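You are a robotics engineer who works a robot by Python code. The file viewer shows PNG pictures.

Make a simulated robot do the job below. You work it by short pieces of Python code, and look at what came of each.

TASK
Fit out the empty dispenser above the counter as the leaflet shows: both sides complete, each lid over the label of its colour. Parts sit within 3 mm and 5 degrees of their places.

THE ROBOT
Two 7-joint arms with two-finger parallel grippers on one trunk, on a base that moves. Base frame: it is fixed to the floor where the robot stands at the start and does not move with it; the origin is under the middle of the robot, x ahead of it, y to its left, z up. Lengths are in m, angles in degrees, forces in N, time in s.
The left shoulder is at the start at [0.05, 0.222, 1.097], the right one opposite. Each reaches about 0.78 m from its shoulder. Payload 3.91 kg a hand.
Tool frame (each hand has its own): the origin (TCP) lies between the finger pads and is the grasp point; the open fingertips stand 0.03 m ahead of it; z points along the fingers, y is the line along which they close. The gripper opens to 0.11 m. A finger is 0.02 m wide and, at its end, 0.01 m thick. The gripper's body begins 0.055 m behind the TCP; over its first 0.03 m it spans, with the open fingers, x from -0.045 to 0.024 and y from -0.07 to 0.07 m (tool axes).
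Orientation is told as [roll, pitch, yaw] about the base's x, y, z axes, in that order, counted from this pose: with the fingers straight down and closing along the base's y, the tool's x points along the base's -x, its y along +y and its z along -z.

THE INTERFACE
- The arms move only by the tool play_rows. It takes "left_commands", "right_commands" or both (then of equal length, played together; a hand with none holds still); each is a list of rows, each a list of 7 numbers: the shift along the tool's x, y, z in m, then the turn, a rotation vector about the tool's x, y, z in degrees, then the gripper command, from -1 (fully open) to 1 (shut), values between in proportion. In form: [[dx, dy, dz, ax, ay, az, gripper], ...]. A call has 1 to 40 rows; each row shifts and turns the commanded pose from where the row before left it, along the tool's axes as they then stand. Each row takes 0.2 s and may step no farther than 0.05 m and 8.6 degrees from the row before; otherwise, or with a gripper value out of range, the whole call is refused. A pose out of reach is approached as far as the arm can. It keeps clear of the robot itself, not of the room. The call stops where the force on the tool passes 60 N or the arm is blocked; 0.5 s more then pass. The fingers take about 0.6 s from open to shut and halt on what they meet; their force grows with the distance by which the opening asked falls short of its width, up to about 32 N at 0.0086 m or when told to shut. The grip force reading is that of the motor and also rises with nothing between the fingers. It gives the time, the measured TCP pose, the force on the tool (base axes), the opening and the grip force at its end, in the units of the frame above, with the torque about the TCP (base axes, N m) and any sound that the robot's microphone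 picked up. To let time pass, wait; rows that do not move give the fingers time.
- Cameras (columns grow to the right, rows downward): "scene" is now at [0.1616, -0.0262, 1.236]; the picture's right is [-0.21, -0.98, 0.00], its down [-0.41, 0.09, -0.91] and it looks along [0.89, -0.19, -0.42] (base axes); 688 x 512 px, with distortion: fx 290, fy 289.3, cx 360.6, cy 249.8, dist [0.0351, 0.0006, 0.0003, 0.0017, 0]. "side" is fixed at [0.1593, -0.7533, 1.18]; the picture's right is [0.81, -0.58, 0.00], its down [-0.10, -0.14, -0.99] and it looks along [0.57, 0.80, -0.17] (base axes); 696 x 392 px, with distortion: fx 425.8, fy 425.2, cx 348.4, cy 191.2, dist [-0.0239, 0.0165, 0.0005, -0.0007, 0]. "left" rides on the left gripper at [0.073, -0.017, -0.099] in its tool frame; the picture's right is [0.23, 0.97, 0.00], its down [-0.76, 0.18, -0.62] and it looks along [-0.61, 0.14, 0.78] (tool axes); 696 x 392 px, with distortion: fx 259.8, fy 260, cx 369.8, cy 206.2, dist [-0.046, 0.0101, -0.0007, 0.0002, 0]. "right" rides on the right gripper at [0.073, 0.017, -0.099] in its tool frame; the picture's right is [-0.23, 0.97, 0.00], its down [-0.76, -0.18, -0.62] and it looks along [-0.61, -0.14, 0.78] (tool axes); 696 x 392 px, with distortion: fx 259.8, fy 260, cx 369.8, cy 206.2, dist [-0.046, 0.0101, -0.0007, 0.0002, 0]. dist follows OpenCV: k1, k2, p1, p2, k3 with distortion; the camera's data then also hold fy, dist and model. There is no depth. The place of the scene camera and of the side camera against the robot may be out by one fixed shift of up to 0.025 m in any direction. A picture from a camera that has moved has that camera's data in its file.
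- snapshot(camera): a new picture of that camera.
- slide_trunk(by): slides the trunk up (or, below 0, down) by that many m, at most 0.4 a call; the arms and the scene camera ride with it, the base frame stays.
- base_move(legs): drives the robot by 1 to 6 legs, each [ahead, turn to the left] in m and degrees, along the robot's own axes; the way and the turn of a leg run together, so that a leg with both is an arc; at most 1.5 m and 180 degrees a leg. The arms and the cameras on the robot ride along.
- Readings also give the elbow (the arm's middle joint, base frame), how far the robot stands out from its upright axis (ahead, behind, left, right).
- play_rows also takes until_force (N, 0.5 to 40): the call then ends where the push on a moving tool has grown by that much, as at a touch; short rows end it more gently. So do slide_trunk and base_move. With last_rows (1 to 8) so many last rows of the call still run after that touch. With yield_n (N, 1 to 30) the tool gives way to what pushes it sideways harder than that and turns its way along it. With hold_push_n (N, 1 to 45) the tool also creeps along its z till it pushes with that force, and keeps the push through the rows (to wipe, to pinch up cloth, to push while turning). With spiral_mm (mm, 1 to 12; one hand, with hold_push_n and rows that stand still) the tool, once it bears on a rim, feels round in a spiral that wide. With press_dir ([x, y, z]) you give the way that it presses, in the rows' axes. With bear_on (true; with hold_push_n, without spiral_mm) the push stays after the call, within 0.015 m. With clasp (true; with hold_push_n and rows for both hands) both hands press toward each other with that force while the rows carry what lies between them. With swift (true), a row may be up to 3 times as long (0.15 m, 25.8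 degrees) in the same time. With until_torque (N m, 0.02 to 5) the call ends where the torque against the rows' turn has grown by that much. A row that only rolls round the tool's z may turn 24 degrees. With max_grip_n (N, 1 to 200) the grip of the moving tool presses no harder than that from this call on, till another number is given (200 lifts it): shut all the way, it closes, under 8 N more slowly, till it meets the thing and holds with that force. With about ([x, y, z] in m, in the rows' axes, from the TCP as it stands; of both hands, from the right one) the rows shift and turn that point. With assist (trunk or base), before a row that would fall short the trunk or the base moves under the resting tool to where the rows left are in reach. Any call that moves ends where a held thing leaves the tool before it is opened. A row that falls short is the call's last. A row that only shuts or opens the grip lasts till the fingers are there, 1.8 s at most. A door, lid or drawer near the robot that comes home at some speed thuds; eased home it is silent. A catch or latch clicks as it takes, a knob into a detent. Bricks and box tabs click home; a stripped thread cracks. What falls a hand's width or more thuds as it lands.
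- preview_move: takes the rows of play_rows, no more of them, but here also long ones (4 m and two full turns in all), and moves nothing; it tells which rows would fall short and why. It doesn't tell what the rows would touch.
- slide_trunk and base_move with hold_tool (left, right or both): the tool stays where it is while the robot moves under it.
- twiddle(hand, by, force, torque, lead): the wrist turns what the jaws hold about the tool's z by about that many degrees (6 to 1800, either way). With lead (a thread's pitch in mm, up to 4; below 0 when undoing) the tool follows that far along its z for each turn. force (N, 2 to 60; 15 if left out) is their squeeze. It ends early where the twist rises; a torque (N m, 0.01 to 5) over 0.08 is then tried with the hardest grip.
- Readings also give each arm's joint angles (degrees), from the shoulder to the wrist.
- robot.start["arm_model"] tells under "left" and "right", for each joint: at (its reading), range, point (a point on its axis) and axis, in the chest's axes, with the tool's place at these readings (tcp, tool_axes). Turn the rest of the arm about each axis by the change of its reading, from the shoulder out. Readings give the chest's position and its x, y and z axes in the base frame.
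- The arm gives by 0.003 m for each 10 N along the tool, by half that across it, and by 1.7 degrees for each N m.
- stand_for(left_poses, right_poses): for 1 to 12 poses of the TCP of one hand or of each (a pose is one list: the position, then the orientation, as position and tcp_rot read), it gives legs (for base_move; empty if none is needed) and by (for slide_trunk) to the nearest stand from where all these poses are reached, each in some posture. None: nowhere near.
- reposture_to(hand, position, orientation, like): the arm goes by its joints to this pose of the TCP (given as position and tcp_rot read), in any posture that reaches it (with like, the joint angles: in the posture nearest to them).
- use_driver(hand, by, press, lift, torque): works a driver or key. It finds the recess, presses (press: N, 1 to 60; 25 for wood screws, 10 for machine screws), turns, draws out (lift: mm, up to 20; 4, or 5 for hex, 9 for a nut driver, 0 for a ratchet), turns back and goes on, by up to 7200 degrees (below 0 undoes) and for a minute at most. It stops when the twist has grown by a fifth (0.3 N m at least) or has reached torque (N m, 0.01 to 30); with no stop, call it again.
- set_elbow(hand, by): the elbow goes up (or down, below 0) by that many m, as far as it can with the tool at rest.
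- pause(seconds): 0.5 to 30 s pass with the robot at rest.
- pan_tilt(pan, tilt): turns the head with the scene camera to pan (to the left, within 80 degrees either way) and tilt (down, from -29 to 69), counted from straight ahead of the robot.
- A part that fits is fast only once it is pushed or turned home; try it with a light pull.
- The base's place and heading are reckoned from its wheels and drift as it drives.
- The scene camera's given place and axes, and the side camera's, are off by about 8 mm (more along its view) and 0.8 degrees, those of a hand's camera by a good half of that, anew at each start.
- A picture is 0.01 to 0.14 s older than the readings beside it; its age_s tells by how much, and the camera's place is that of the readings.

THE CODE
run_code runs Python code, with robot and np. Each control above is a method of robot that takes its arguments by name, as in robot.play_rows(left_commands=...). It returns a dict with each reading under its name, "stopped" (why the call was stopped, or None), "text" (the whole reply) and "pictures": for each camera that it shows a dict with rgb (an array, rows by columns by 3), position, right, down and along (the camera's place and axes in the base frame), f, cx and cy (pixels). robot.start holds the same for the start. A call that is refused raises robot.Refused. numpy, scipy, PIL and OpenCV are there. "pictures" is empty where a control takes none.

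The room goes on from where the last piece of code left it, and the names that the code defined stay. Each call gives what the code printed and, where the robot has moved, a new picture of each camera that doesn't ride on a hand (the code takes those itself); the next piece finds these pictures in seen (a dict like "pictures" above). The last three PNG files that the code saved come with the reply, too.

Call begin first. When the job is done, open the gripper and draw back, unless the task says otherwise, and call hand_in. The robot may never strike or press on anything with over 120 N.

Request:
begin()

```text
The code runs in /workdir/runs/start0.
t: 0.0
left_position: [0.3994, 0.0533, 1.2277]
left_tcp_rot: [0.0, 0.0, -0.1]
left_wrist_force: [0.1, -0.3, -0.3]
left_torque: [-0.01, 0.0, -0.02]
left_grip_width: 0.1099
left_finger_force: 0.1
left_joint angles: [129.5, 14.4, -85.0, 69.6, -56.5, 115.2, -115.4]
left_elbow: [0.2729, 0.2775, 1.2845]
right_position: [0.3299, -0.2321, 1.2834]
right_tcp_rot: [0.0, -0.1, -0.1]
right_wrist_force: [-1.0, 0.6, 0.0]
right_torque: [-0.01, 0.03, 0.01]
right_grip_width: 0.1099
right_finger_force: 0.0
right_joint angles: [-10.9, 146.7, 47.5, 82.0, 147.0, -112.4, 35.4]
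right_elbow: [0.1126, -0.3726, 1.3464]
trunk travel left (down, up): [-0.339, 0.143]
robot x, y, heading: [-0.002, 0.0012, 0.0]
stands out: [0.445, 0.293, 0.342, 0.448]
chest position: [0.0009, -0.0004, 1.098]
chest axes: [[1.0, 0.0, 0.0], [0.0, 1.0, 0.0], [0.0, 0.0, 1.0]]
head pan, tilt: [-12.2, 24.8]
at 0 s; pictures: scene, side
```

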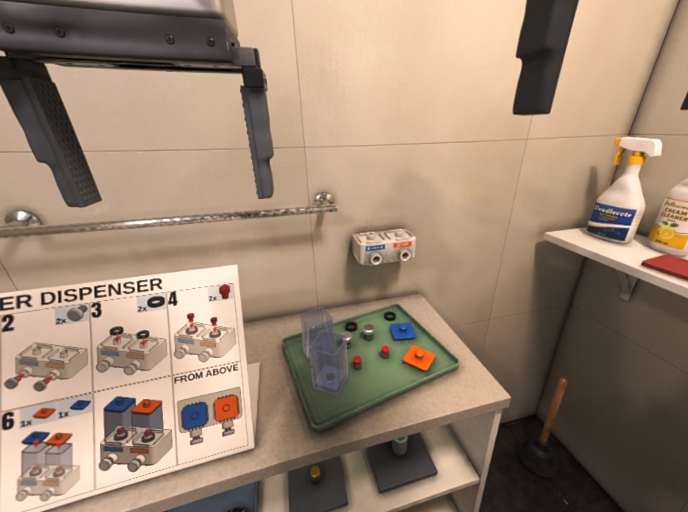

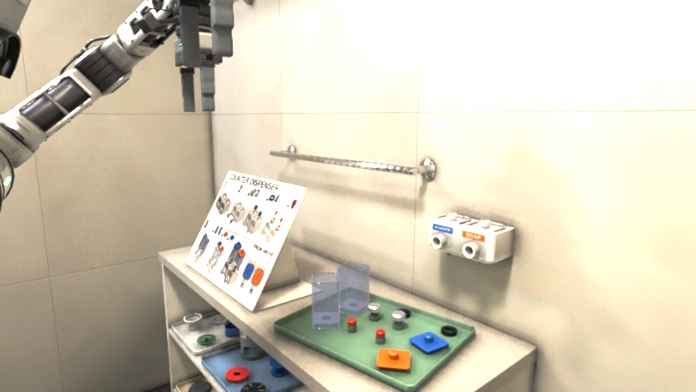

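```python
from PIL import Image
import cv2, json
print(robot.start.keys())
print(robot.start['text'])
print(robot.start['arm_model'])
def save(p,name,scale=1,crop=None):
    im=Image.fromarray(p['rgb'])
    if crop: im=im.crop(crop)
    if scale!=1: im=im.resize((int(im.width*scale),int(im.height*scale)),Image.LANCZOS)
    im.save(name)
r=robot.pan_tilt(pan=25,tilt=35)
print(r['text'])
p=robot.snapshot(camera='scene')
print(p.keys())
p=p['pictures']['scene']
print({k:v for k,v in p.items() if k!='rgb'})
save(p,'a.png',2)
```

```text
dict_keys(['stopped', 'text', 't', 'left_position', 'left_tcp_rot', 'left_wrist_force', 'left_torque', 'left_grip_width', 'left_finger_force', 'left_joint angles', 'left_elbow', 'right_position', 'right_tcp_rot', 'right_wrist_force', 'right_torque', 'right_grip_width', 'right_finger_force', 'right_joint angles', 'right_elbow', 'trunk travel left (down, up)', 'robot x, y, heading', 'stands out', 'chest position', 'chest axes', 'head pan, tilt', 'pictures', 'arm_model'])
t: 0.0
left_position: [0.3994, 0.0533, 1.2277]
left_tcp_rot: [0.0, 0.0, -0.1]
left_wrist_force: [0.1, -0.3, -0.3]
left_torque: [-0.01, 0.0, -0.02]
left_grip_width: 0.1099
left_finger_force: 0.1
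left_joint angles: [129.5, 14.4, -85.0, 69.6, -56.5, 115.2, -115.4]
left_elbow: [0.2729, 0.2775, 1.2845]
right_position: [0.3299, -0.2321, 1.2834]
right_tcp_rot: [0.0, -0.1, -0.1]
right_wrist_force: [-1.0, 0.6, 0.0]
right_torque: [-0.01, 0.03, 0.01]
right_grip_width: 0.1099
right_finger_force: 0.0
right_joint angles: [-10.9, 146.7, 47.5, 82.0, 147.0, -112.4, 35.4]
right_elbow: [0.1126, -0.3726, 1.3464]
trunk travel left (down, up): [-0.339, 0.143]
robot x, y, heading: [-0.002, 0.0012, 0.0]
stands out: [0.445, 0.293, 0.342, 0.448]
chest position: [0.0009, -0.0004, 1.098]
chest axes: [[1.0, 0.0, 0.0], [0.0, 1.0, 0.0], [0.0, 0.0, 1.0]]
head pan, tilt: [-12.2, 24.8]
{'left': {'at': [129.49, 14.38, -85.03, 69.55, -56.54, 115.16, -115.4], 'range': [[-66.0, 170.0], [-23.0, 147.0], [-147.0, 147.0], [2.0, 144.0], [-164.0, 164.0], [-115.0, 115.0], [-172.0, 172.0]], 'point': [[0.05, 0.1578, 0.0], [0.05, 0.2222, 0.0], [0.1167, 0.2444, 0.055], [0.2752, 0.2769, 0.1878], [0.324, 0.2129, 0.237], [0.4001, 0.0528, 0.3203], [0.4001, 0.0528, 0.2653]], 'axis': [[0.0, -1.0, 0.0], [-0.636, 0.0, 0.7717], [-0.7475, -0.2484, -0.6161], [0.6502, -0.084, -0.7551], [-0.3884, 0.8174, -0.4254], [0.9033, 0.4291, -0.0001], [0.0, 0.0002, 1.0]], 'slides': [False, False, False, False, False, False, False], 'tcp': [0.4001, 0.0528, 0.1303], 'tool_axes': [[-1.0, -0.0002, 0.0], [-0.0002, 1.0, -0.0002], [0.0, -0.0002, -1.0]]}, 'right': {'at': [-10.89, 146.67, 47.54, 81.98, 146.96, -112.42, 35.36], 'range': [[-66.0, 170.0], [-23.0, 147.0], [-147.0, 147.0], [2.0, 144.0], [-164.0, 164.0], [-115.0, 115.0], [-172.0, 172.0]], 'point': [[0.05, -0.1578, 0.0], [0.05, -0.2222, 0.0], [0.0641, -0.2713, 0.0733], [0.1117, -0.3734, 0.2496], [0.1823, -0.3368, 0.3003], [0.33, -0.2323, 0.3752], [0.3301, -0.2323, 0.3202]], 'axis':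 [[0.0, -1.0, 0.0], [-0.982, 0.0, 0.1888], [0.1578, -0.5494, 0.8205], [-0.6545, 0.564, 0.5035], [0.7542, 0.5337, 0.3825], [0.5776, -0.8163, 0.0002], [0.0011, 0.0005, -1.0]], 'slides': [False, False, False, False, False, False, False], 'tcp': [0.3302, -0.2322, 0.1852], 'tool_axes': [[-1.0, 0.0014, -0.0011], [0.0014, 1.0, 0.0005], [0.0011, 0.0005, -1.0]]}}
t: 1.4
left_position: [0.3994, 0.0533, 1.2278]
left_tcp_rot: [0.0, 0.0, -0.1]
left_wrist_force: [-0.5, 0.1, -0.2]
left_torque: [-0.02, -0.02, -0.01]
left_grip_width: 0.1099
left_finger_force: 0.1
left_joint angles: [129.5, 14.4, -85.0, 69.6, -56.5, 115.2, -115.4]
left_elbow: [0.2729, 0.2775, 1.2845]
right_position: [0.3299, -0.2321, 1.2834]
right_tcp_rot: [0.0, -0.1, -0.1]
right_wrist_force: [0.3, -0.7, 0.5]
right_torque: [0.04, -0.02, 0.02]
right_grip_width: 0.1099
right_finger_force: 0.0
right_joint angles: [-10.9, 146.7, 47.5, 82.0, 147.0, -112.4, 35.4]
right_elbow: [0.1126, -0.3726, 1.3464]
trunk travel left (down, up): [-0.339, 0.143]
robot x, y, heading: [-0.002, 0.0012, 0.0]
stands out: [0.445, 0.293, 0.342, 0.448]
chest position: [0.0009, -0.0004, 1.098]
chest axes: [[1.0, 0.0, 0.0], [0.0, 1.0, 0.0], [0.0, 0.0, 1.0]]
head pan, tilt: [25.0, 35.0]
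dict_keys(['stopped', 'text', 'taken', 'pictures'])
{'position': array([0.1462, 0.0494, 1.2145]), 'right': array([ 0.422 , -0.9066,  0.    ]), 'down': array([-0.5196, -0.2418, -0.8195]), 'along': array([ 0.743 ,  0.3458, -0.5731]), 'f': 290.0, 'cx': 360.6, 'cy': 249.8, 'fy': 289.3, 'dist': array([0.0351, 0.0006, 0.0003, 0.0017, 0.    ]), 'model': 'radial', 'age_s': 0.044}
at 1 s; pictures: scene, side, a.png
```

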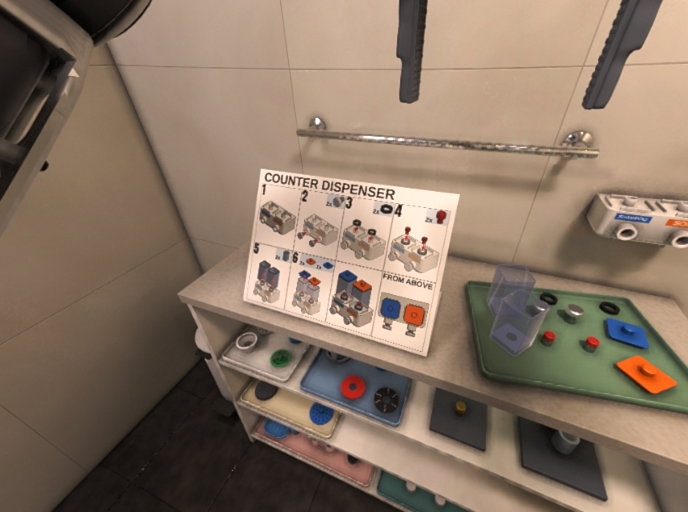

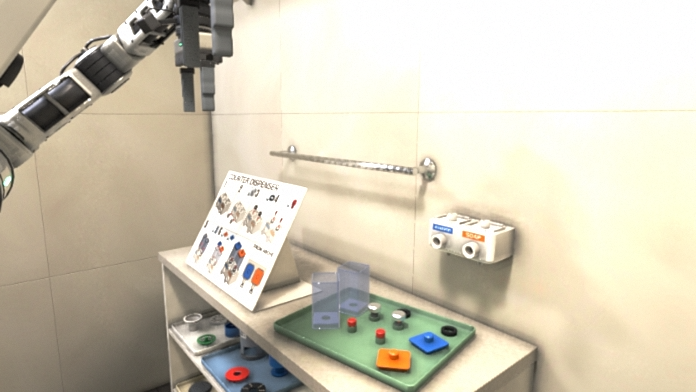

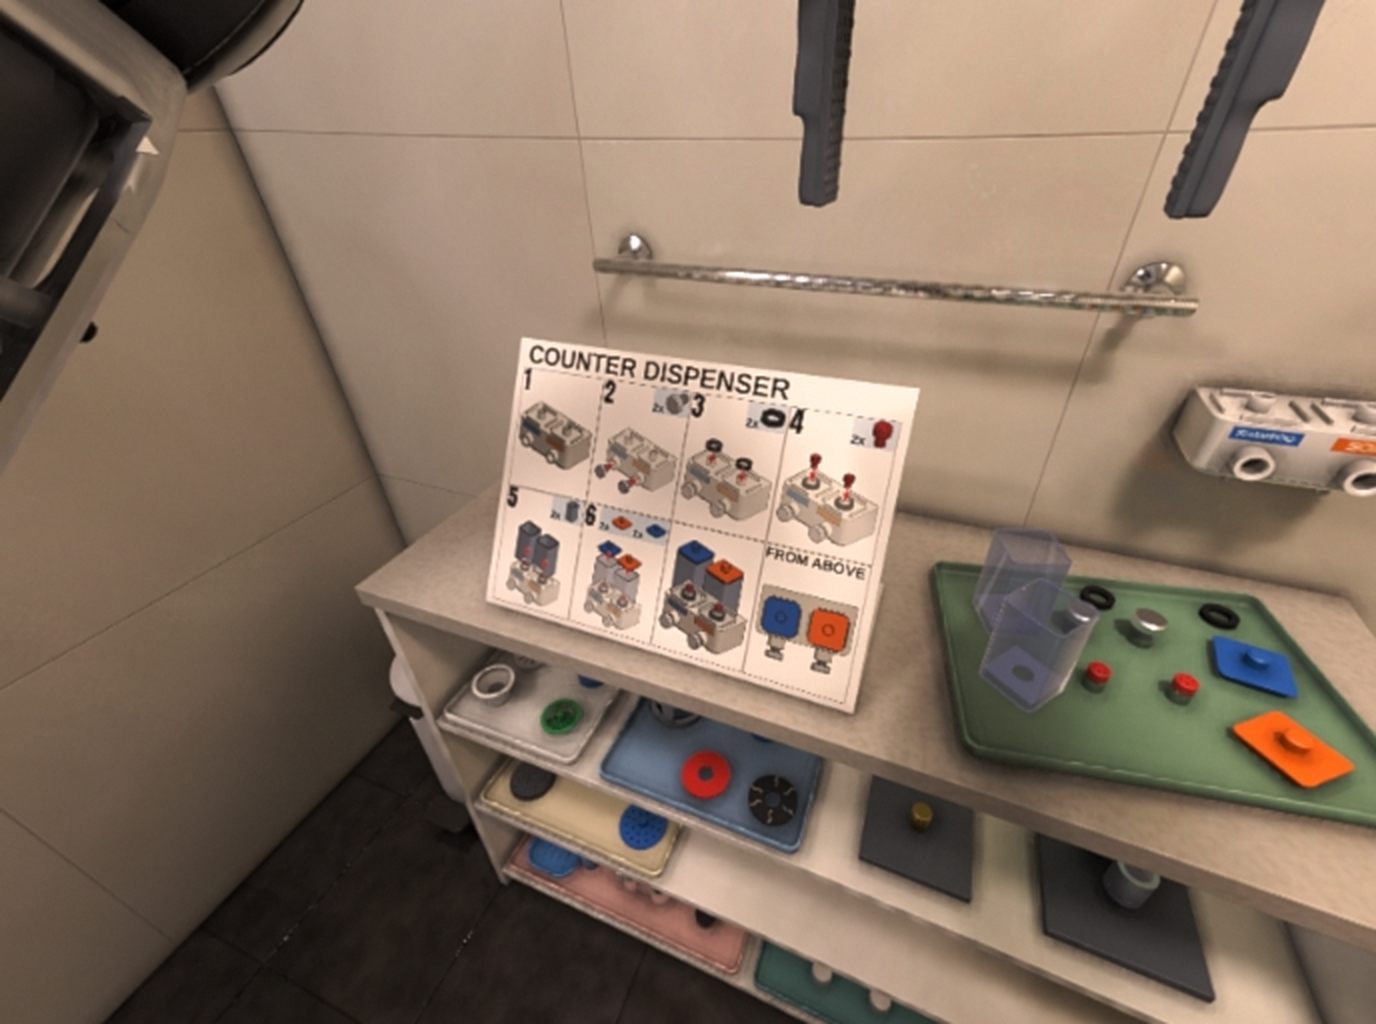

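```python
from scipy.spatial.transform import Rotation as Rot
np.set_printoptions(precision=4,suppress=True,linewidth=160)
R0=np.diag([-1.,1,-1])
def rpy2R(rpy): return Rot.from_euler('xyz',rpy,degrees=True).as_matrix()@R0
def R2rpy(R): return Rot.from_matrix(R@R0.T).as_euler('xyz',degrees=True)
def Kof(p): return np.array([[p['f'],0,p['cx']],[0,p.get('fy',p['f']),p['cy']],[0,0,1.]])
def Cof(p): return np.array([p['right'],p['down'],p['along']]).T
def ray(p,uv):
    n=cv2.undistortPointsIter(np.array([[uv]],float),Kof(p),np.array(p['dist'],float),None,None,(3,50,1e-9))[0,0]
    d=Cof(p)@np.array([n[0],n[1],1.]); return np.array(p['position'],float),d/np.linalg.norm(d)
def proj(p,X):
    X=np.atleast_2d(X).astype(float)
    Xc=(X-p['position'])@Cof(p)
    uv,_=cv2.projectPoints(Xc,np.zeros(3),np.zeros(3),Kof(p),np.array(p['dist'],float))
    return uv[:,0]
def tri(*obs):
    A=np.zeros((3,3));b=np.zeros(3);rs=[]
    for p,uv in obs:
        o,d=ray(p,uv);M=np.eye(3)-np.outer(d,d);A+=M;b+=M@o;rs.append((o,M))
    X=np.linalg.solve(A,b)
    return X,np.array([np.linalg.norm(M@(X-o)) for o,M in rs])
def onz(p,uv,z):
    o,d=ray(p,uv);return o+d*(z-o[2])/d[2]
def onplane(p,uv,P,n):
    o,d=ray(p,uv);return o+d*np.dot(np.array(P)-o,n)/np.dot(d,n)
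S0=robot.start['pictures']['scene'];D0=robot.start['pictures']['side'];S1=p
pts={'orange':((419,353),(394,355)),'blue':((403,328),(429,337)),'redL':((357,359),(352,321)),'redR':((385,349),(380,333)),
'ringR':((390,316),(449,330)),'btnR':((368,328),(399,314)),'portL':((376,259),(437,242)),'portR':((406,255),(469,250)),
'leafTR':((238,265),(307,188)),'leafBR':((254,450),(253,310)),'cornerBack':((421,293),(537,347)),'railR':((323,199),(428,168))}
for k,(a,b) in pts.items(): print(k,*tri((S0,a),(D0,b)))
print('leafTL',tri((S1,(261,169)),(D0,(228,170))))
print('leafBL',tri((S1,(243,300)),(D0,(186,263))))
print('cnt',tri((S1,(178,293)),(D0,(158,252))))
save(S0,'a.png',4,(270,200,480,440));save(D0,'b.png',4,(270,190,540,392))
```

```text
orange [ 0.61   -0.2516  0.7722] [0.0071 0.0071]
blue [ 0.6985 -0.2471  0.7724] [0.0101 0.0101]
redL [ 0.6183 -0.1161  0.7764] [0.0082 0.0082]
redR [ 0.6355 -0.1825  0.7743] [0.008 0.008]
ringR [ 0.7663 -0.236   0.7598] [0.0108 0.0108]
btnR [ 0.7028 -0.1603  0.7832] [0.0095 0.0095]
portL [ 0.7699 -0.1952  0.9304] [0.0088 0.0088]
portR [ 0.7716 -0.272   0.9329] [0.0092 0.0092]
leafTR [0.6377 0.0841 1.0136] [0.0092 0.0092]
leafBR [0.4883 0.0761 0.7611] [0.01 0.01]
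cornerBack [ 0.8631 -0.3658  0.7516] [0.0099 0.0099]
railR [ 0.8569 -0.0832  1.0612] [0.008 0.008]
leafTL (array([0.5964, 0.4818, 1.0173]), array([0.011, 0.011]))
leafBL (array([0.457 , 0.4744, 0.764 ]), array([0.0052, 0.0052]))
cnt (array([0.4103, 0.6125, 0.77  ]), array([0.0048, 0.0048]))
at 1 s; pictures: a.png, b.png
```

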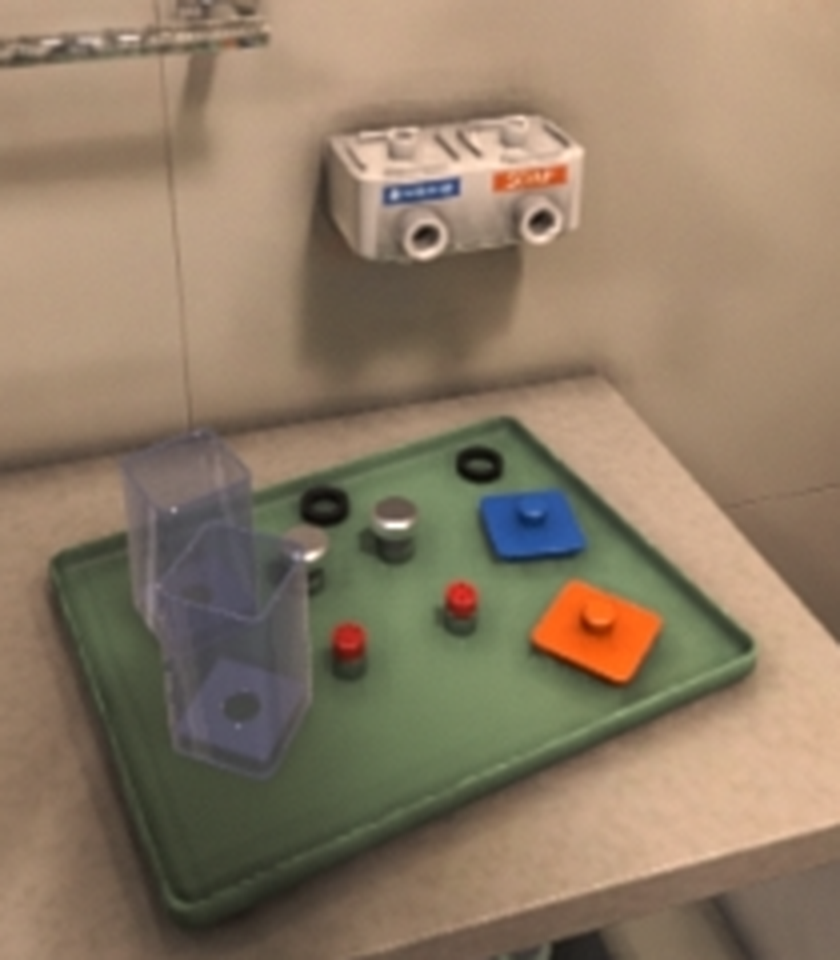

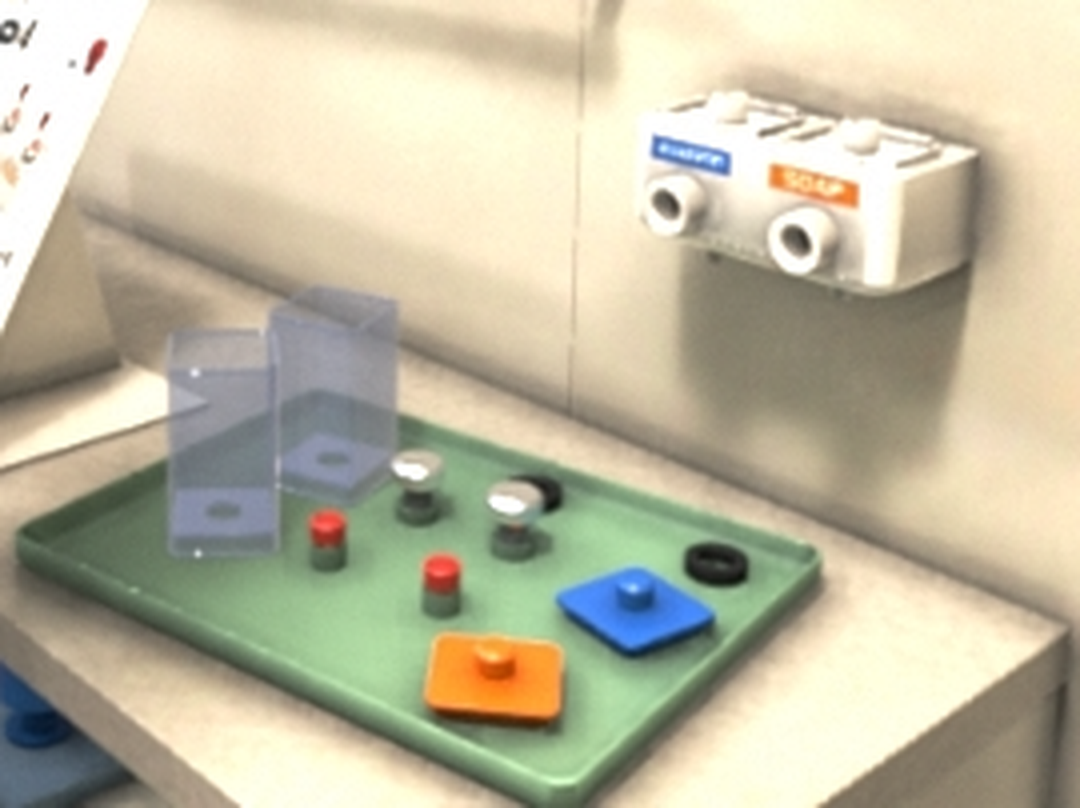

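```python
ST={'r':r}
GR={'left':-1.,'right':-1.}
def upd(r):
    if 'left_position' in r: ST['r']=r
    return r
def pose(h):
    r=ST['r'];return np.array(r[h+'_position'],float),rpy2R(r[h+'_tcp_rot'])
def brief(r,h):
    print(h,'pos',r[h+'_position'],'rot',r[h+'_tcp_rot'],'F',r[h+'_wrist_force'],'T',r[h+'_torque'],'w',r[h+'_grip_width'],'gf',r[h+'_finger_force'],'stop',r['stopped'],'t',r['t'])
    known=('t:','left_','right_','trunk travel','robot x','stands out','chest ','head pan')
    for l in r['text'].split('\n'):
        if l.strip() and not l.startswith(known): print('   >',l)
def mkrows(P0,Ra,P1,Rb,g,step=0.03,astep=7.,n=None):
    rv=Rot.from_matrix(Ra.T@Rb).as_rotvec()
    d=np.array(P1)-P0
    if n is None: n=max(1,int(np.ceil(max(np.linalg.norm(d)/step,np.degrees(np.linalg.norm(rv))/astep))))
    rows=[];Rc=Ra.copy();dR=Rot.from_rotvec(rv/n).as_matrix()
    for i in range(n):
        rows.append([float(x) for x in (*(Rc.T@(d/n)),*np.degrees(rv/n),g)]);Rc=Rc@dR
    return rows
def play(h,rows,**kw):
    for i in range(0,len(rows),40):
        r=upd(robot.play_rows(**{h+'_commands':rows[i:i+40]},**kw))
        if r['stopped']: break
    GR[h]=rows[-1][6]
    return r
def goto(h,P=None,R=None,g=None,step=0.03,astep=7.,q=False,**kw):
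    P0,Ra=pose(h)
    if P is None:P=P0
    if R is None:R=Ra
    R=np.array(R,float)
    if R.shape==(3,):R=rpy2R(R)
    if g is None:g=GR[h]
    r=play(h,mkrows(P0,Ra,P,R,g,step,astep),**kw)
    if not q: brief(r,h)
    return r
def prev(h,*wps):
    P0,Ra=pose(h);rows=[]
    for P,R in wps:
        R=np.array(R,float)
        if R.shape==(3,):R=rpy2R(R)
        rows+=mkrows(P0,Ra,P,R,GR[h],0.1,20);P0,Ra=np.array(P,float),R
    print(robot.preview_move(**{h+'_commands':rows})['text'])
def snap(c): return robot.snapshot(camera=c)['pictures'][c]
def campose(h,target,dist,R):
    s=-1 if h=='left' else 1
    c=np.array([0.073,0.017*s,-0.099]);a=np.array([-0.61,-0.14*s,0.78]);a/=np.linalg.norm(a)
    return np.array(target)-R@(c+a*dist)
Rl=rpy2R([0,-20,-5])
Pl=campose('left',[0.545,0.28,0.89],0.26,Rl);print(Pl)
prev('left',([0.40,0.25,1.15],Rl),(Pl,Rl))
```

```text
[0.4278 0.2708 0.9583]
every row is in reach
at 1 s; pictures: scene, side
```

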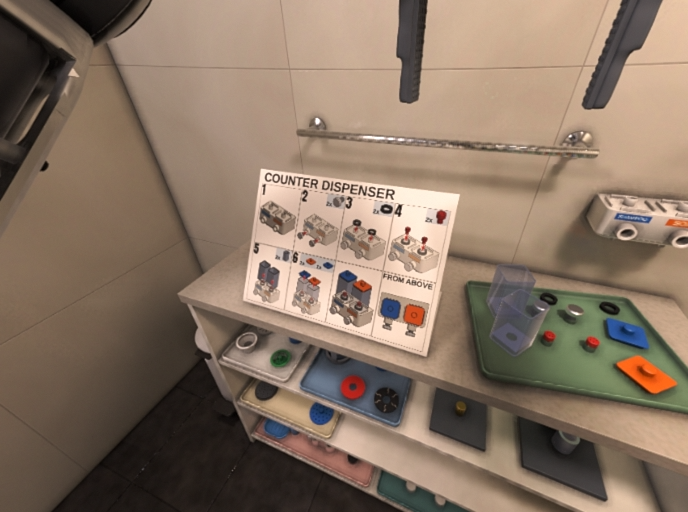

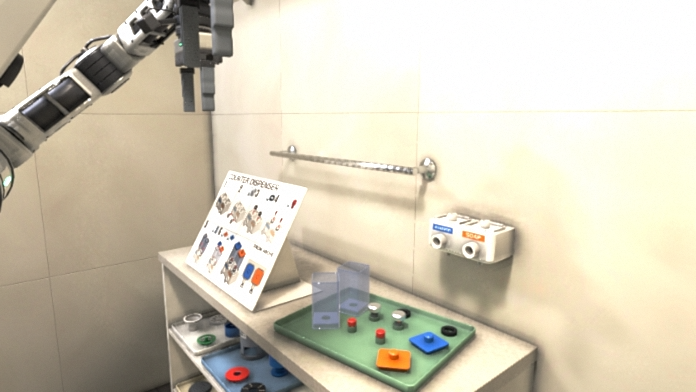

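```python
goto('left',[0.40,0.25,1.15],Rl)
r=goto('left',Pl,Rl)
print(r['text']);print(r['pictures'].keys())
L1=snap('left');save(L1,'a.png',2.5)
```

```text
left pos [0.4007, 0.2492, 1.1505] rot [0.0, -20.0, -5.3] F [-0.5, 0.0, 0.3] T [0.01, -0.02, 0.0] w 0.1099 gf 0.0 stop None t 3.6
   > left joints allow a turn about the tool's z of: [40.0, -310.0]
left pos [0.4283, 0.2726, 0.9583] rot [-0.1, -19.9, -4.6] F [0.1, -0.1, 0.4] T [-0.03, -0.01, -0.02] w 0.1099 gf 0.0 stop None t 5.5
   > left joints allow a turn about the tool's z of: [40.0, -300.0]
t: 5.5
left_position: [0.4283, 0.2726, 0.9583]
left_tcp_rot: [-0.1, -19.9, -4.6]
left_wrist_force: [0.1, -0.1, 0.4]
left_torque: [-0.03, -0.01, -0.02]
left_grip_width: 0.1099
left_finger_force: 0.0
left_joint angles: [115.2, 68.3, -111.1, 121.7, -95.9, 73.9, -130.6]
left_elbow: [0.168, 0.49, 1.1464]
right_position: [0.3298, -0.2322, 1.2835]
right_tcp_rot: [0.0, -0.1, -0.1]
right_wrist_force: [-1.5, 0.3, -0.1]
right_torque: [-0.02, 0.02, 0.0]
right_grip_width: 0.1099
right_finger_force: 0.0
right_joint angles: [-10.9, 146.5, 47.5, 82.4, 146.9, -112.2, 35.5]
right_elbow: [0.1133, -0.3743, 1.3494]
left joints allow a turn about the tool's z of: [40.0, -300.0]
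trunk travel left (down, up): [-0.339, 0.143]
robot x, y, heading: [-0.002, 0.0012, 0.0]
stands out: [0.452, 0.293, 0.559, 0.449]
chest position: [-0.0005, 0.0009, 1.0996]
chest axes: [[1.0, 0.0, 0.0001], [0.0, 1.0, 0.0], [-0.0001, 0.0, 1.0]]
head pan, tilt: [25.0, 35.0]
dict_keys([])
at 5 s; pictures: scene, side, a.png
```

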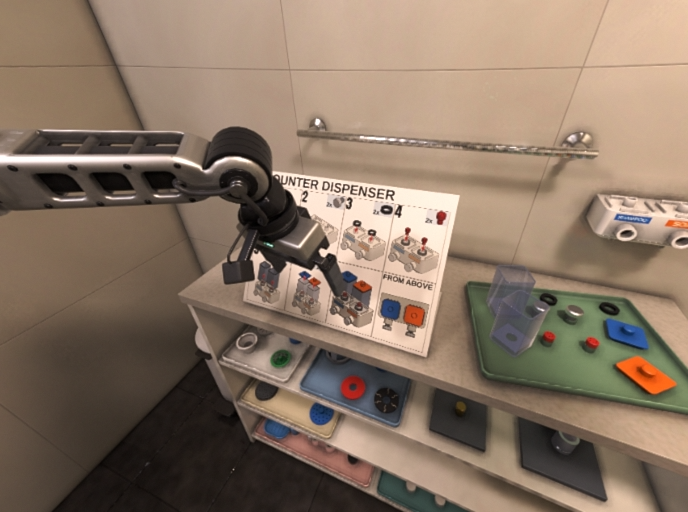

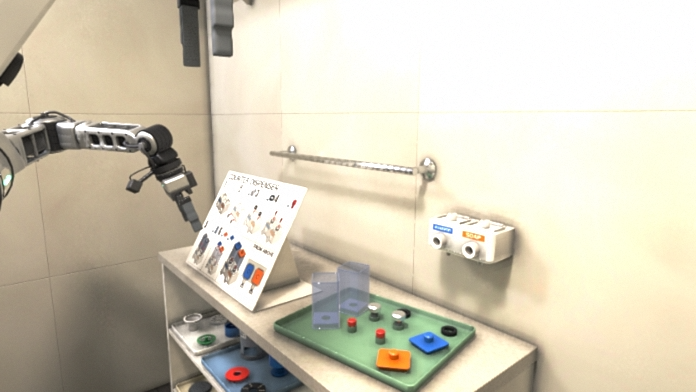

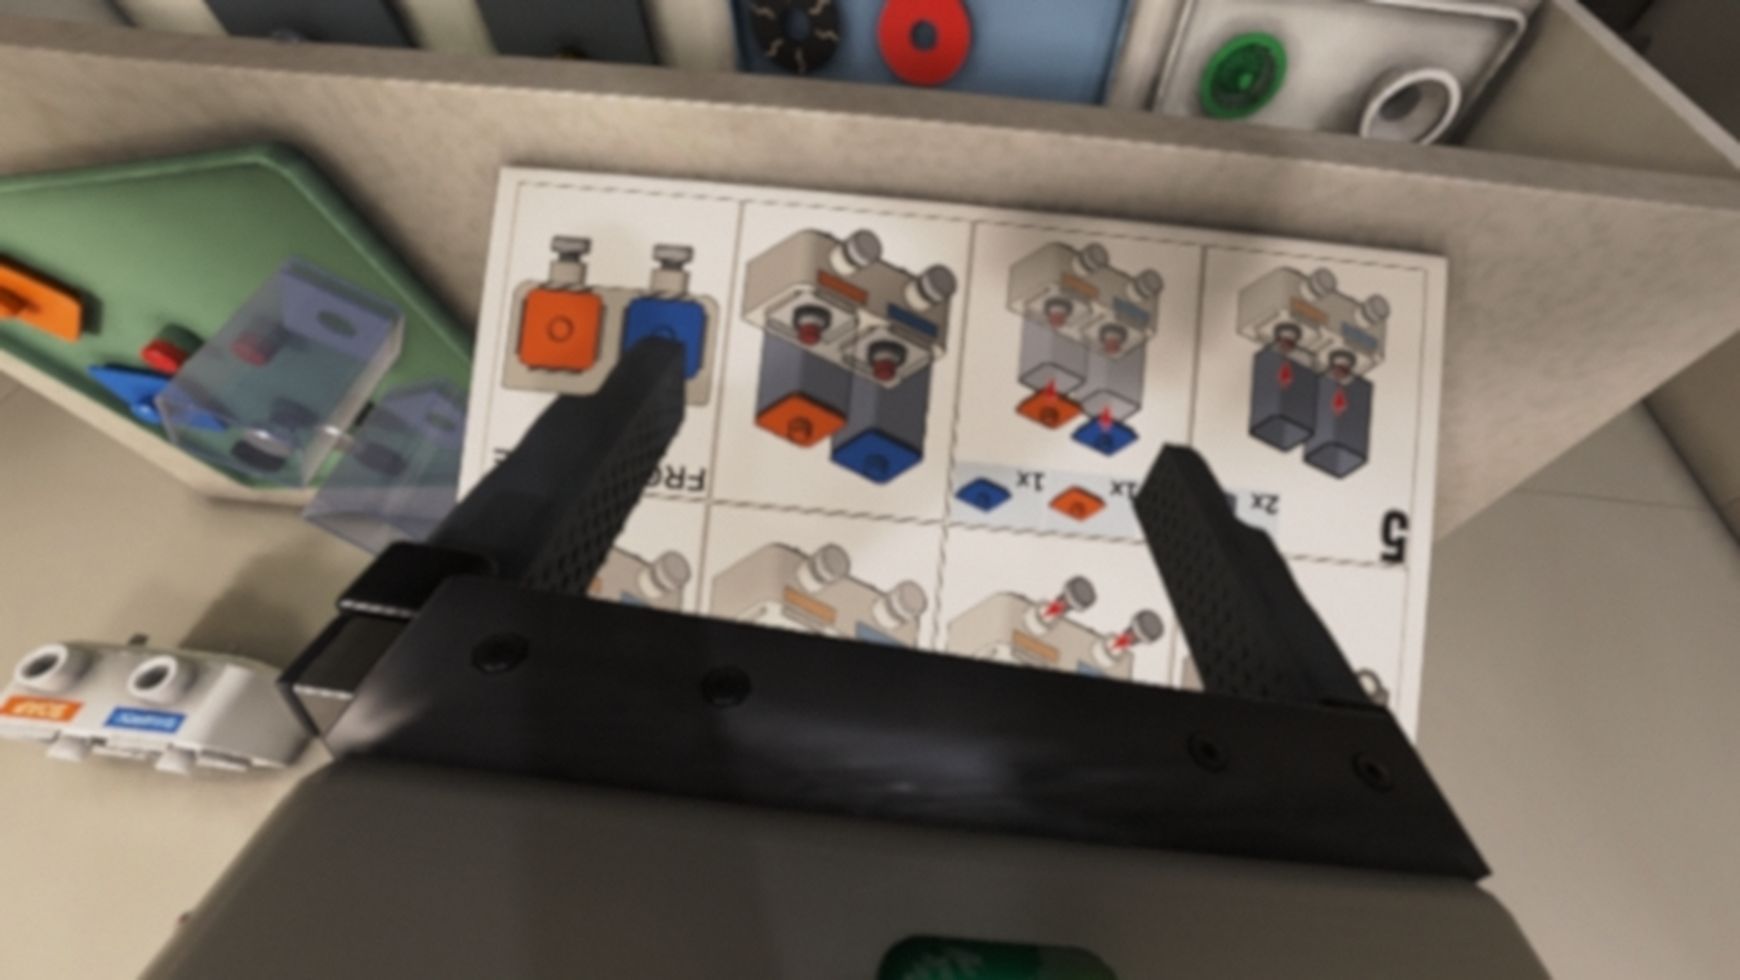

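```python
def campose2(h,target,dist,R,a=(-0.33,0,0.94)):
    s=-1 if h=='left' else 1
    c=np.array([0.073,0.017*s,-0.099]);a=np.array(a,float);a/=np.linalg.norm(a)
    return np.array(target)-R@(c+a*dist)
def rect(p,O,U,V,w,h,res):
    # image of plane O+u*U+v*V, u in 0..w, v in 0..h
    us,vs=np.meshgrid(np.arange(0,w,res),np.arange(0,h,res))
    X=np.array(O)+us.reshape(-1,1)*np.array(U)+vs.reshape(-1,1)*np.array(V)
    Xc=(X-p['position'])@Cof(p);x=Xc[:,0]/Xc[:,2];y=Xc[:,1]/Xc[:,2]
    k1,k2,p1,p2,k3=p['dist'];r2=x*x+y*y;f=1+k1*r2+k2*r2*r2+k3*r2**3
    xd=x*f+2*p1*x*y+p2*(r2+2*x*x);yd=y*f+p1*(r2+2*y*y)+2*p2*x*y
    mx=(xd*p['f']+p['cx']).reshape(us.shape).astype(np.float32);my=(yd*p['fy']+p['cy']).reshape(us.shape).astype(np.float32)
    return cv2.remap(p['rgb'],mx,my,cv2.INTER_CUBIC)
TL=np.array([0.5964,0.4818,1.0173]);TR=np.array([0.6377,0.0841,1.0136]);BL=np.array([0.457,0.4744,0.764])
U=(TR-TL)/np.linalg.norm(TR-TL);V=(BL-TL);V-=U*(V@U);V/=np.linalg.norm(V)
Rl=rpy2R([0,-45,5])
for i,(u,v) in enumerate([(0.13,0.1),(0.29,0.1),(0.24,0.215)]):
    T=TL+u*U+v*V
    goto('left',campose2('left',T,0.19,Rl),Rl)
    p=snap('left')
    Image.fromarray(rect(p,T-0.15*U-0.1*V,U,V,0.3,0.2,0.00022)).save('abc'[i]+'.png')
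```

```text
left pos [0.5109, 0.3589, 0.9909] rot [0.1, -45.1, 5.1] F [-0.1, -0.1, 0.2] T [0.03, 0.04, 0.03] w 0.1099 gf 0.0 stop None t 7.0
   > left joints allow a turn about the tool's z of: [50.0, -300.0]
left pos [0.5246, 0.201, 0.9915] rot [0.1, -45.1, 5.2] F [-0.5, 0.3, -0.8] T [-0.02, 0.02, -0.03] w 0.1099 gf 0.2 stop None t 8.6
   > left joints allow a turn about the tool's z of: [90.0, -320.0]
left pos [0.4688, 0.2486, 0.8912] rot [-0.4, -44.8, 4.8] F [1.0, 0.3, 0.1] T [-0.03, 0.03, -0.01] w 0.1099 gf 0.1 stop None t 10.3
   > left joints allow a turn about the tool's z of: [100.0, -320.0]
at 10 s; pictures: scene, side, a.png, b.png, c.png
```

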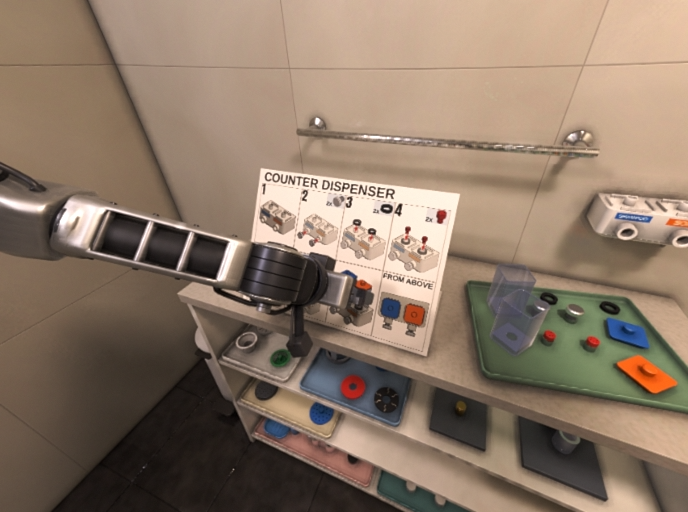

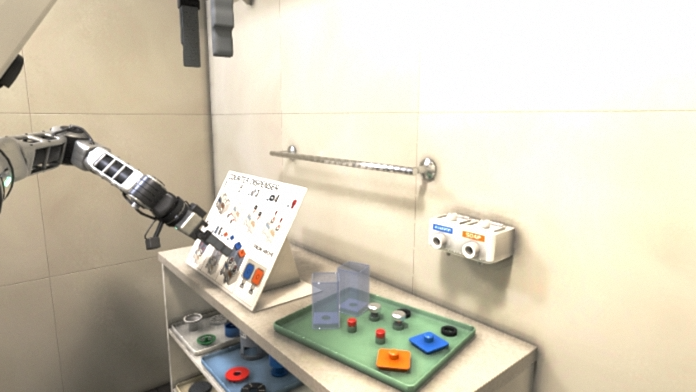

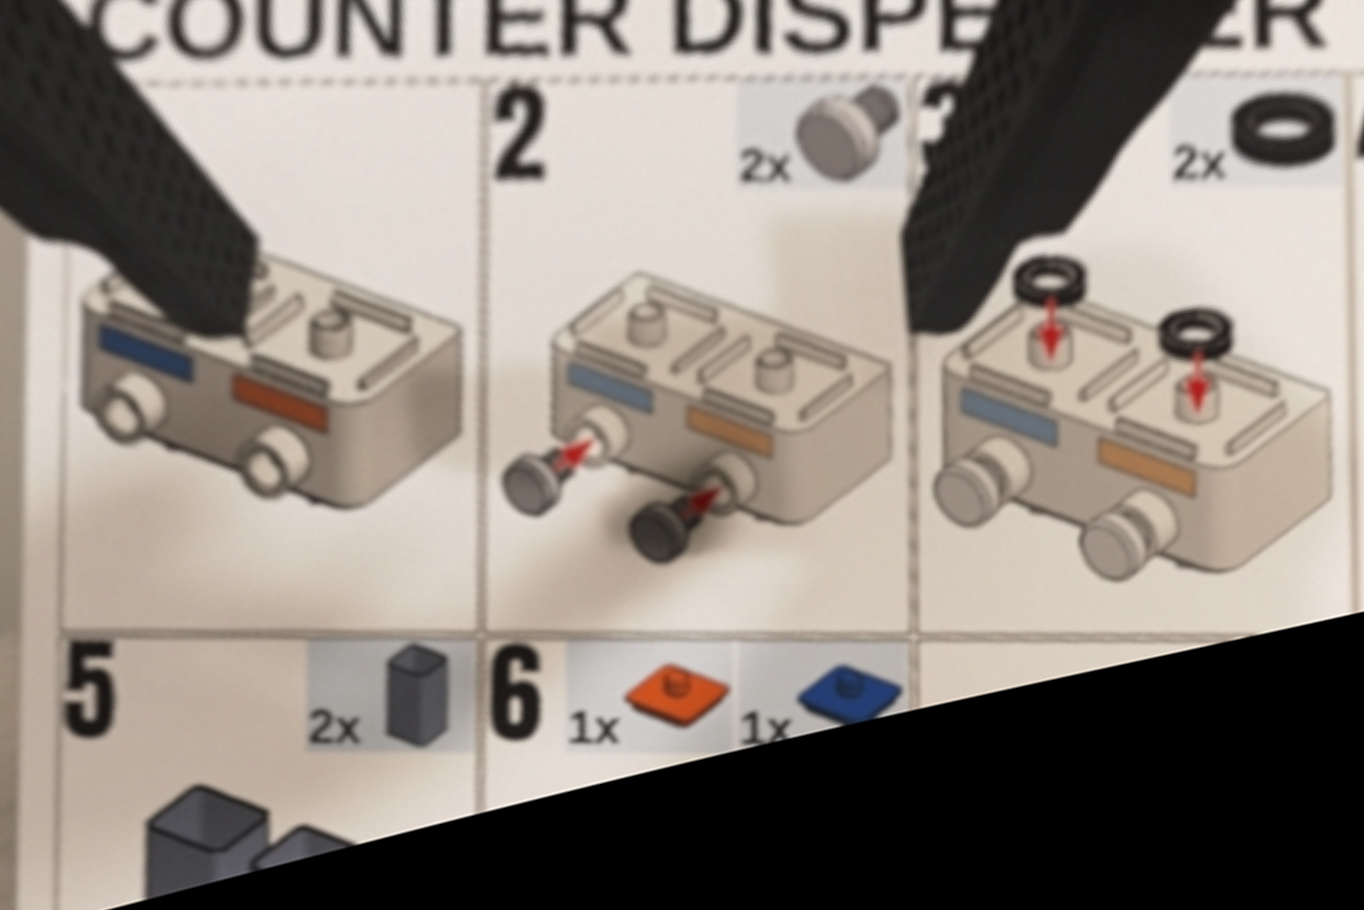

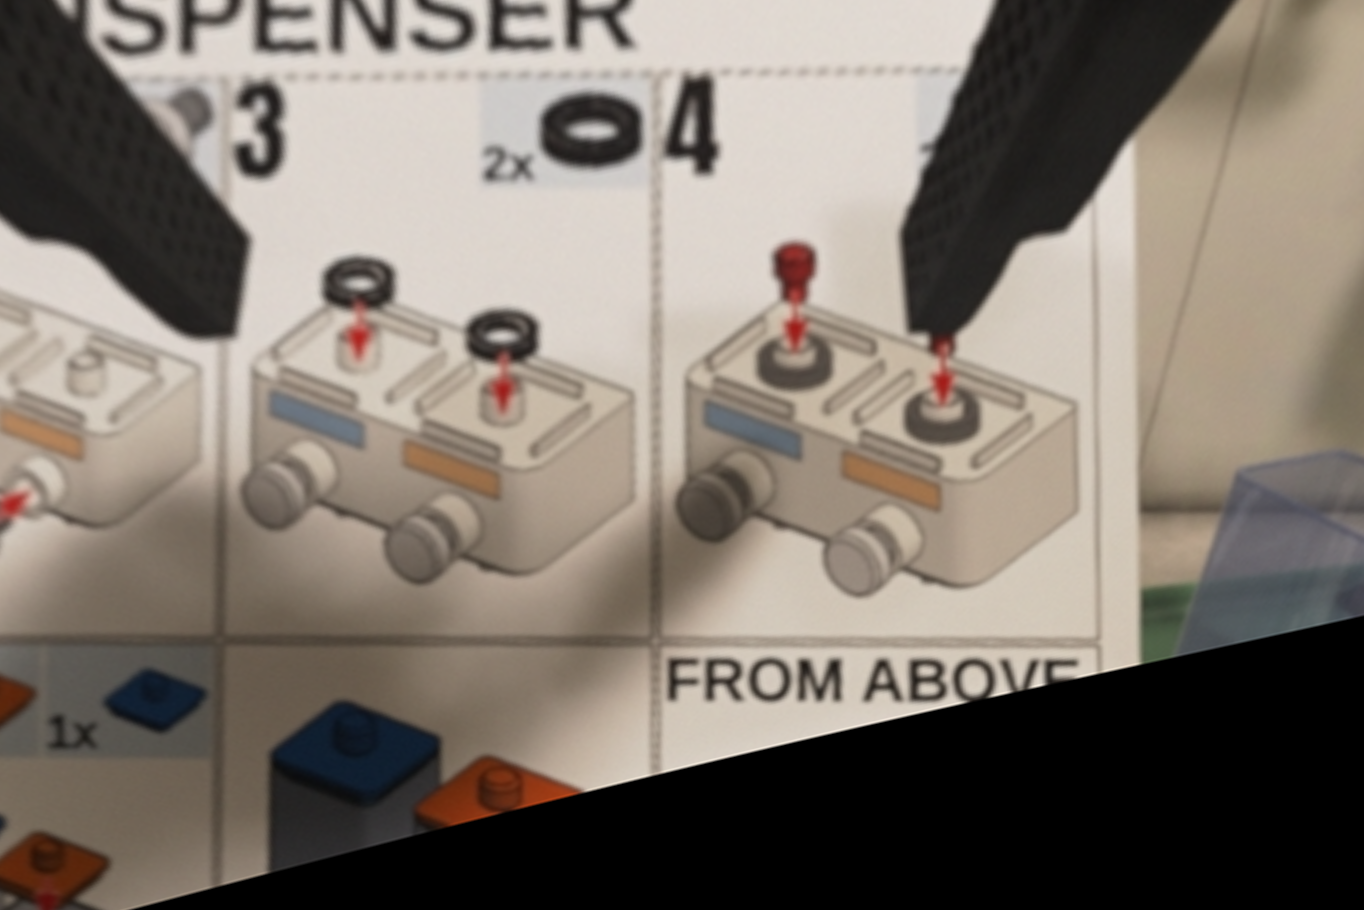

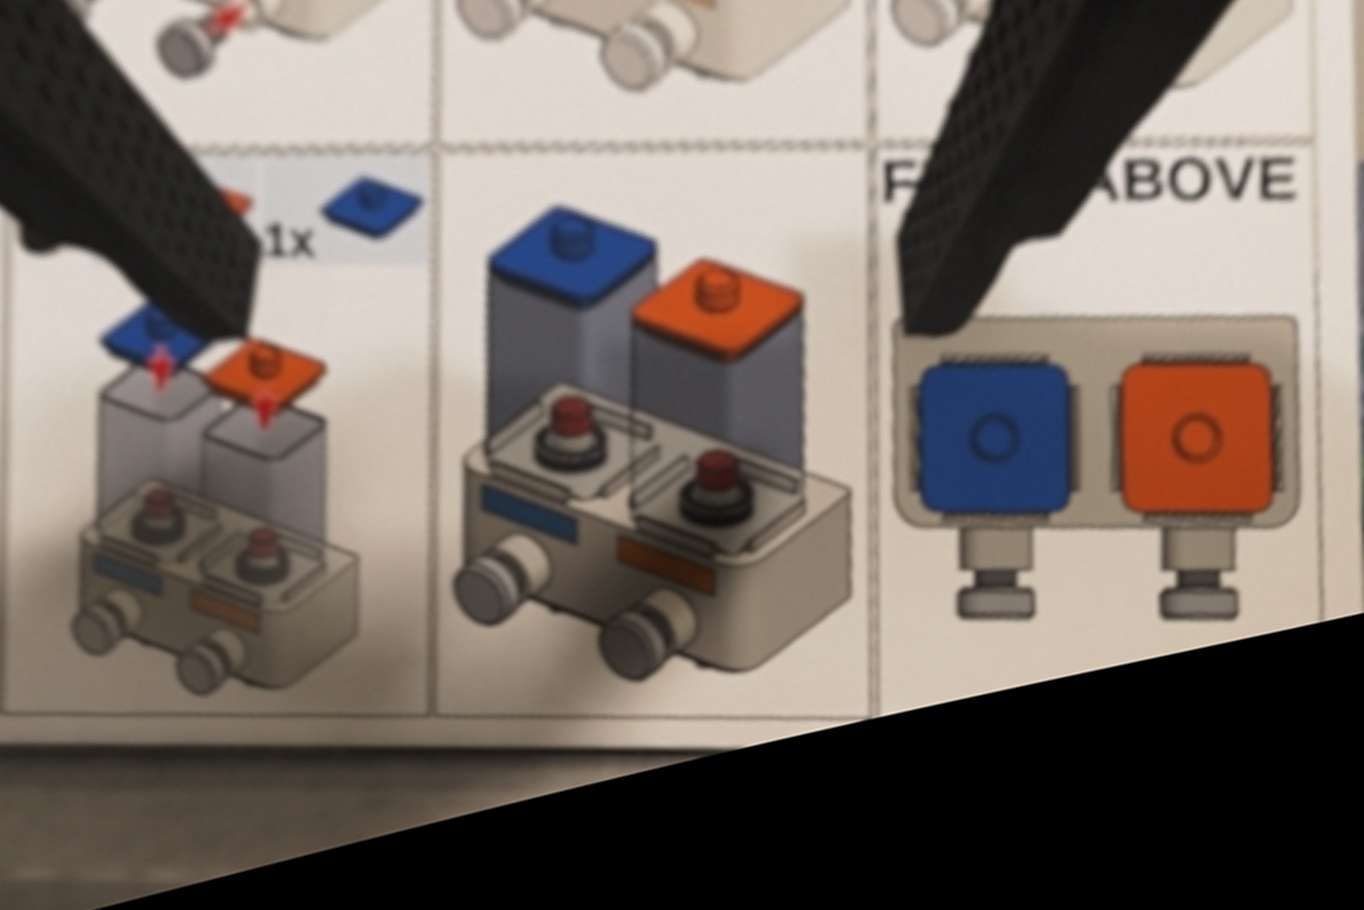

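```python
goto('left',[0.38,0.25,0.98],[0,-30,0])
r=goto('left',[0.30,0.27,1.10],[0,0,0])
print(r['stands out'])
upd(robot.pan_tilt(pan=-15,tilt=69));a=snap('scene');save(a,'a.png',1.5)
upd(robot.pan_tilt(pan=-70,tilt=45));b=snap('scene');save(b,'b.png',1.5)
upd(robot.pan_tilt(pan=-20,tilt=35));c=snap('scene');save(c,'c.png',1.5)
print(robot.stand_for(right_poses=[[0.81,-0.19,1.12,0,0,6],[0.81,-0.27,0.98,0,0,6],[0.75,-0.27,0.93,0,-90,6],[0.77,-0.236,0.77,0,0,6],[0.6,-0.06,0.8,0,0,6]])['text'])
```

```text
left pos [0.3807, 0.2486, 0.9802] rot [0.0, -30.3, 0.1] F [-0.1, 1.0, 0.5] T [-0.01, -0.02, 0.0] w 0.1099 gf 0.1 stop None t 11.7
   > left joints allow a turn about the tool's z of: [60.0, -280.0]
left pos [0.2986, 0.2703, 1.1013] rot [0.0, 0.0, -0.2] F [0.1, 0.3, 0.6] T [0.02, 0.03, -0.01] w 0.1099 gf 0.1 stop None t 13.2
   > left joints allow a turn about the tool's z of: [50.0, -300.0]
[0.378, 0.293, 0.555, 0.449]
legs: [[0.0, -26.6], [0.1677, 0.0], [0.0, 86.6]]
by: 0.1
at 18 s; pictures: scene, side, a.png, b.png, c.png
```

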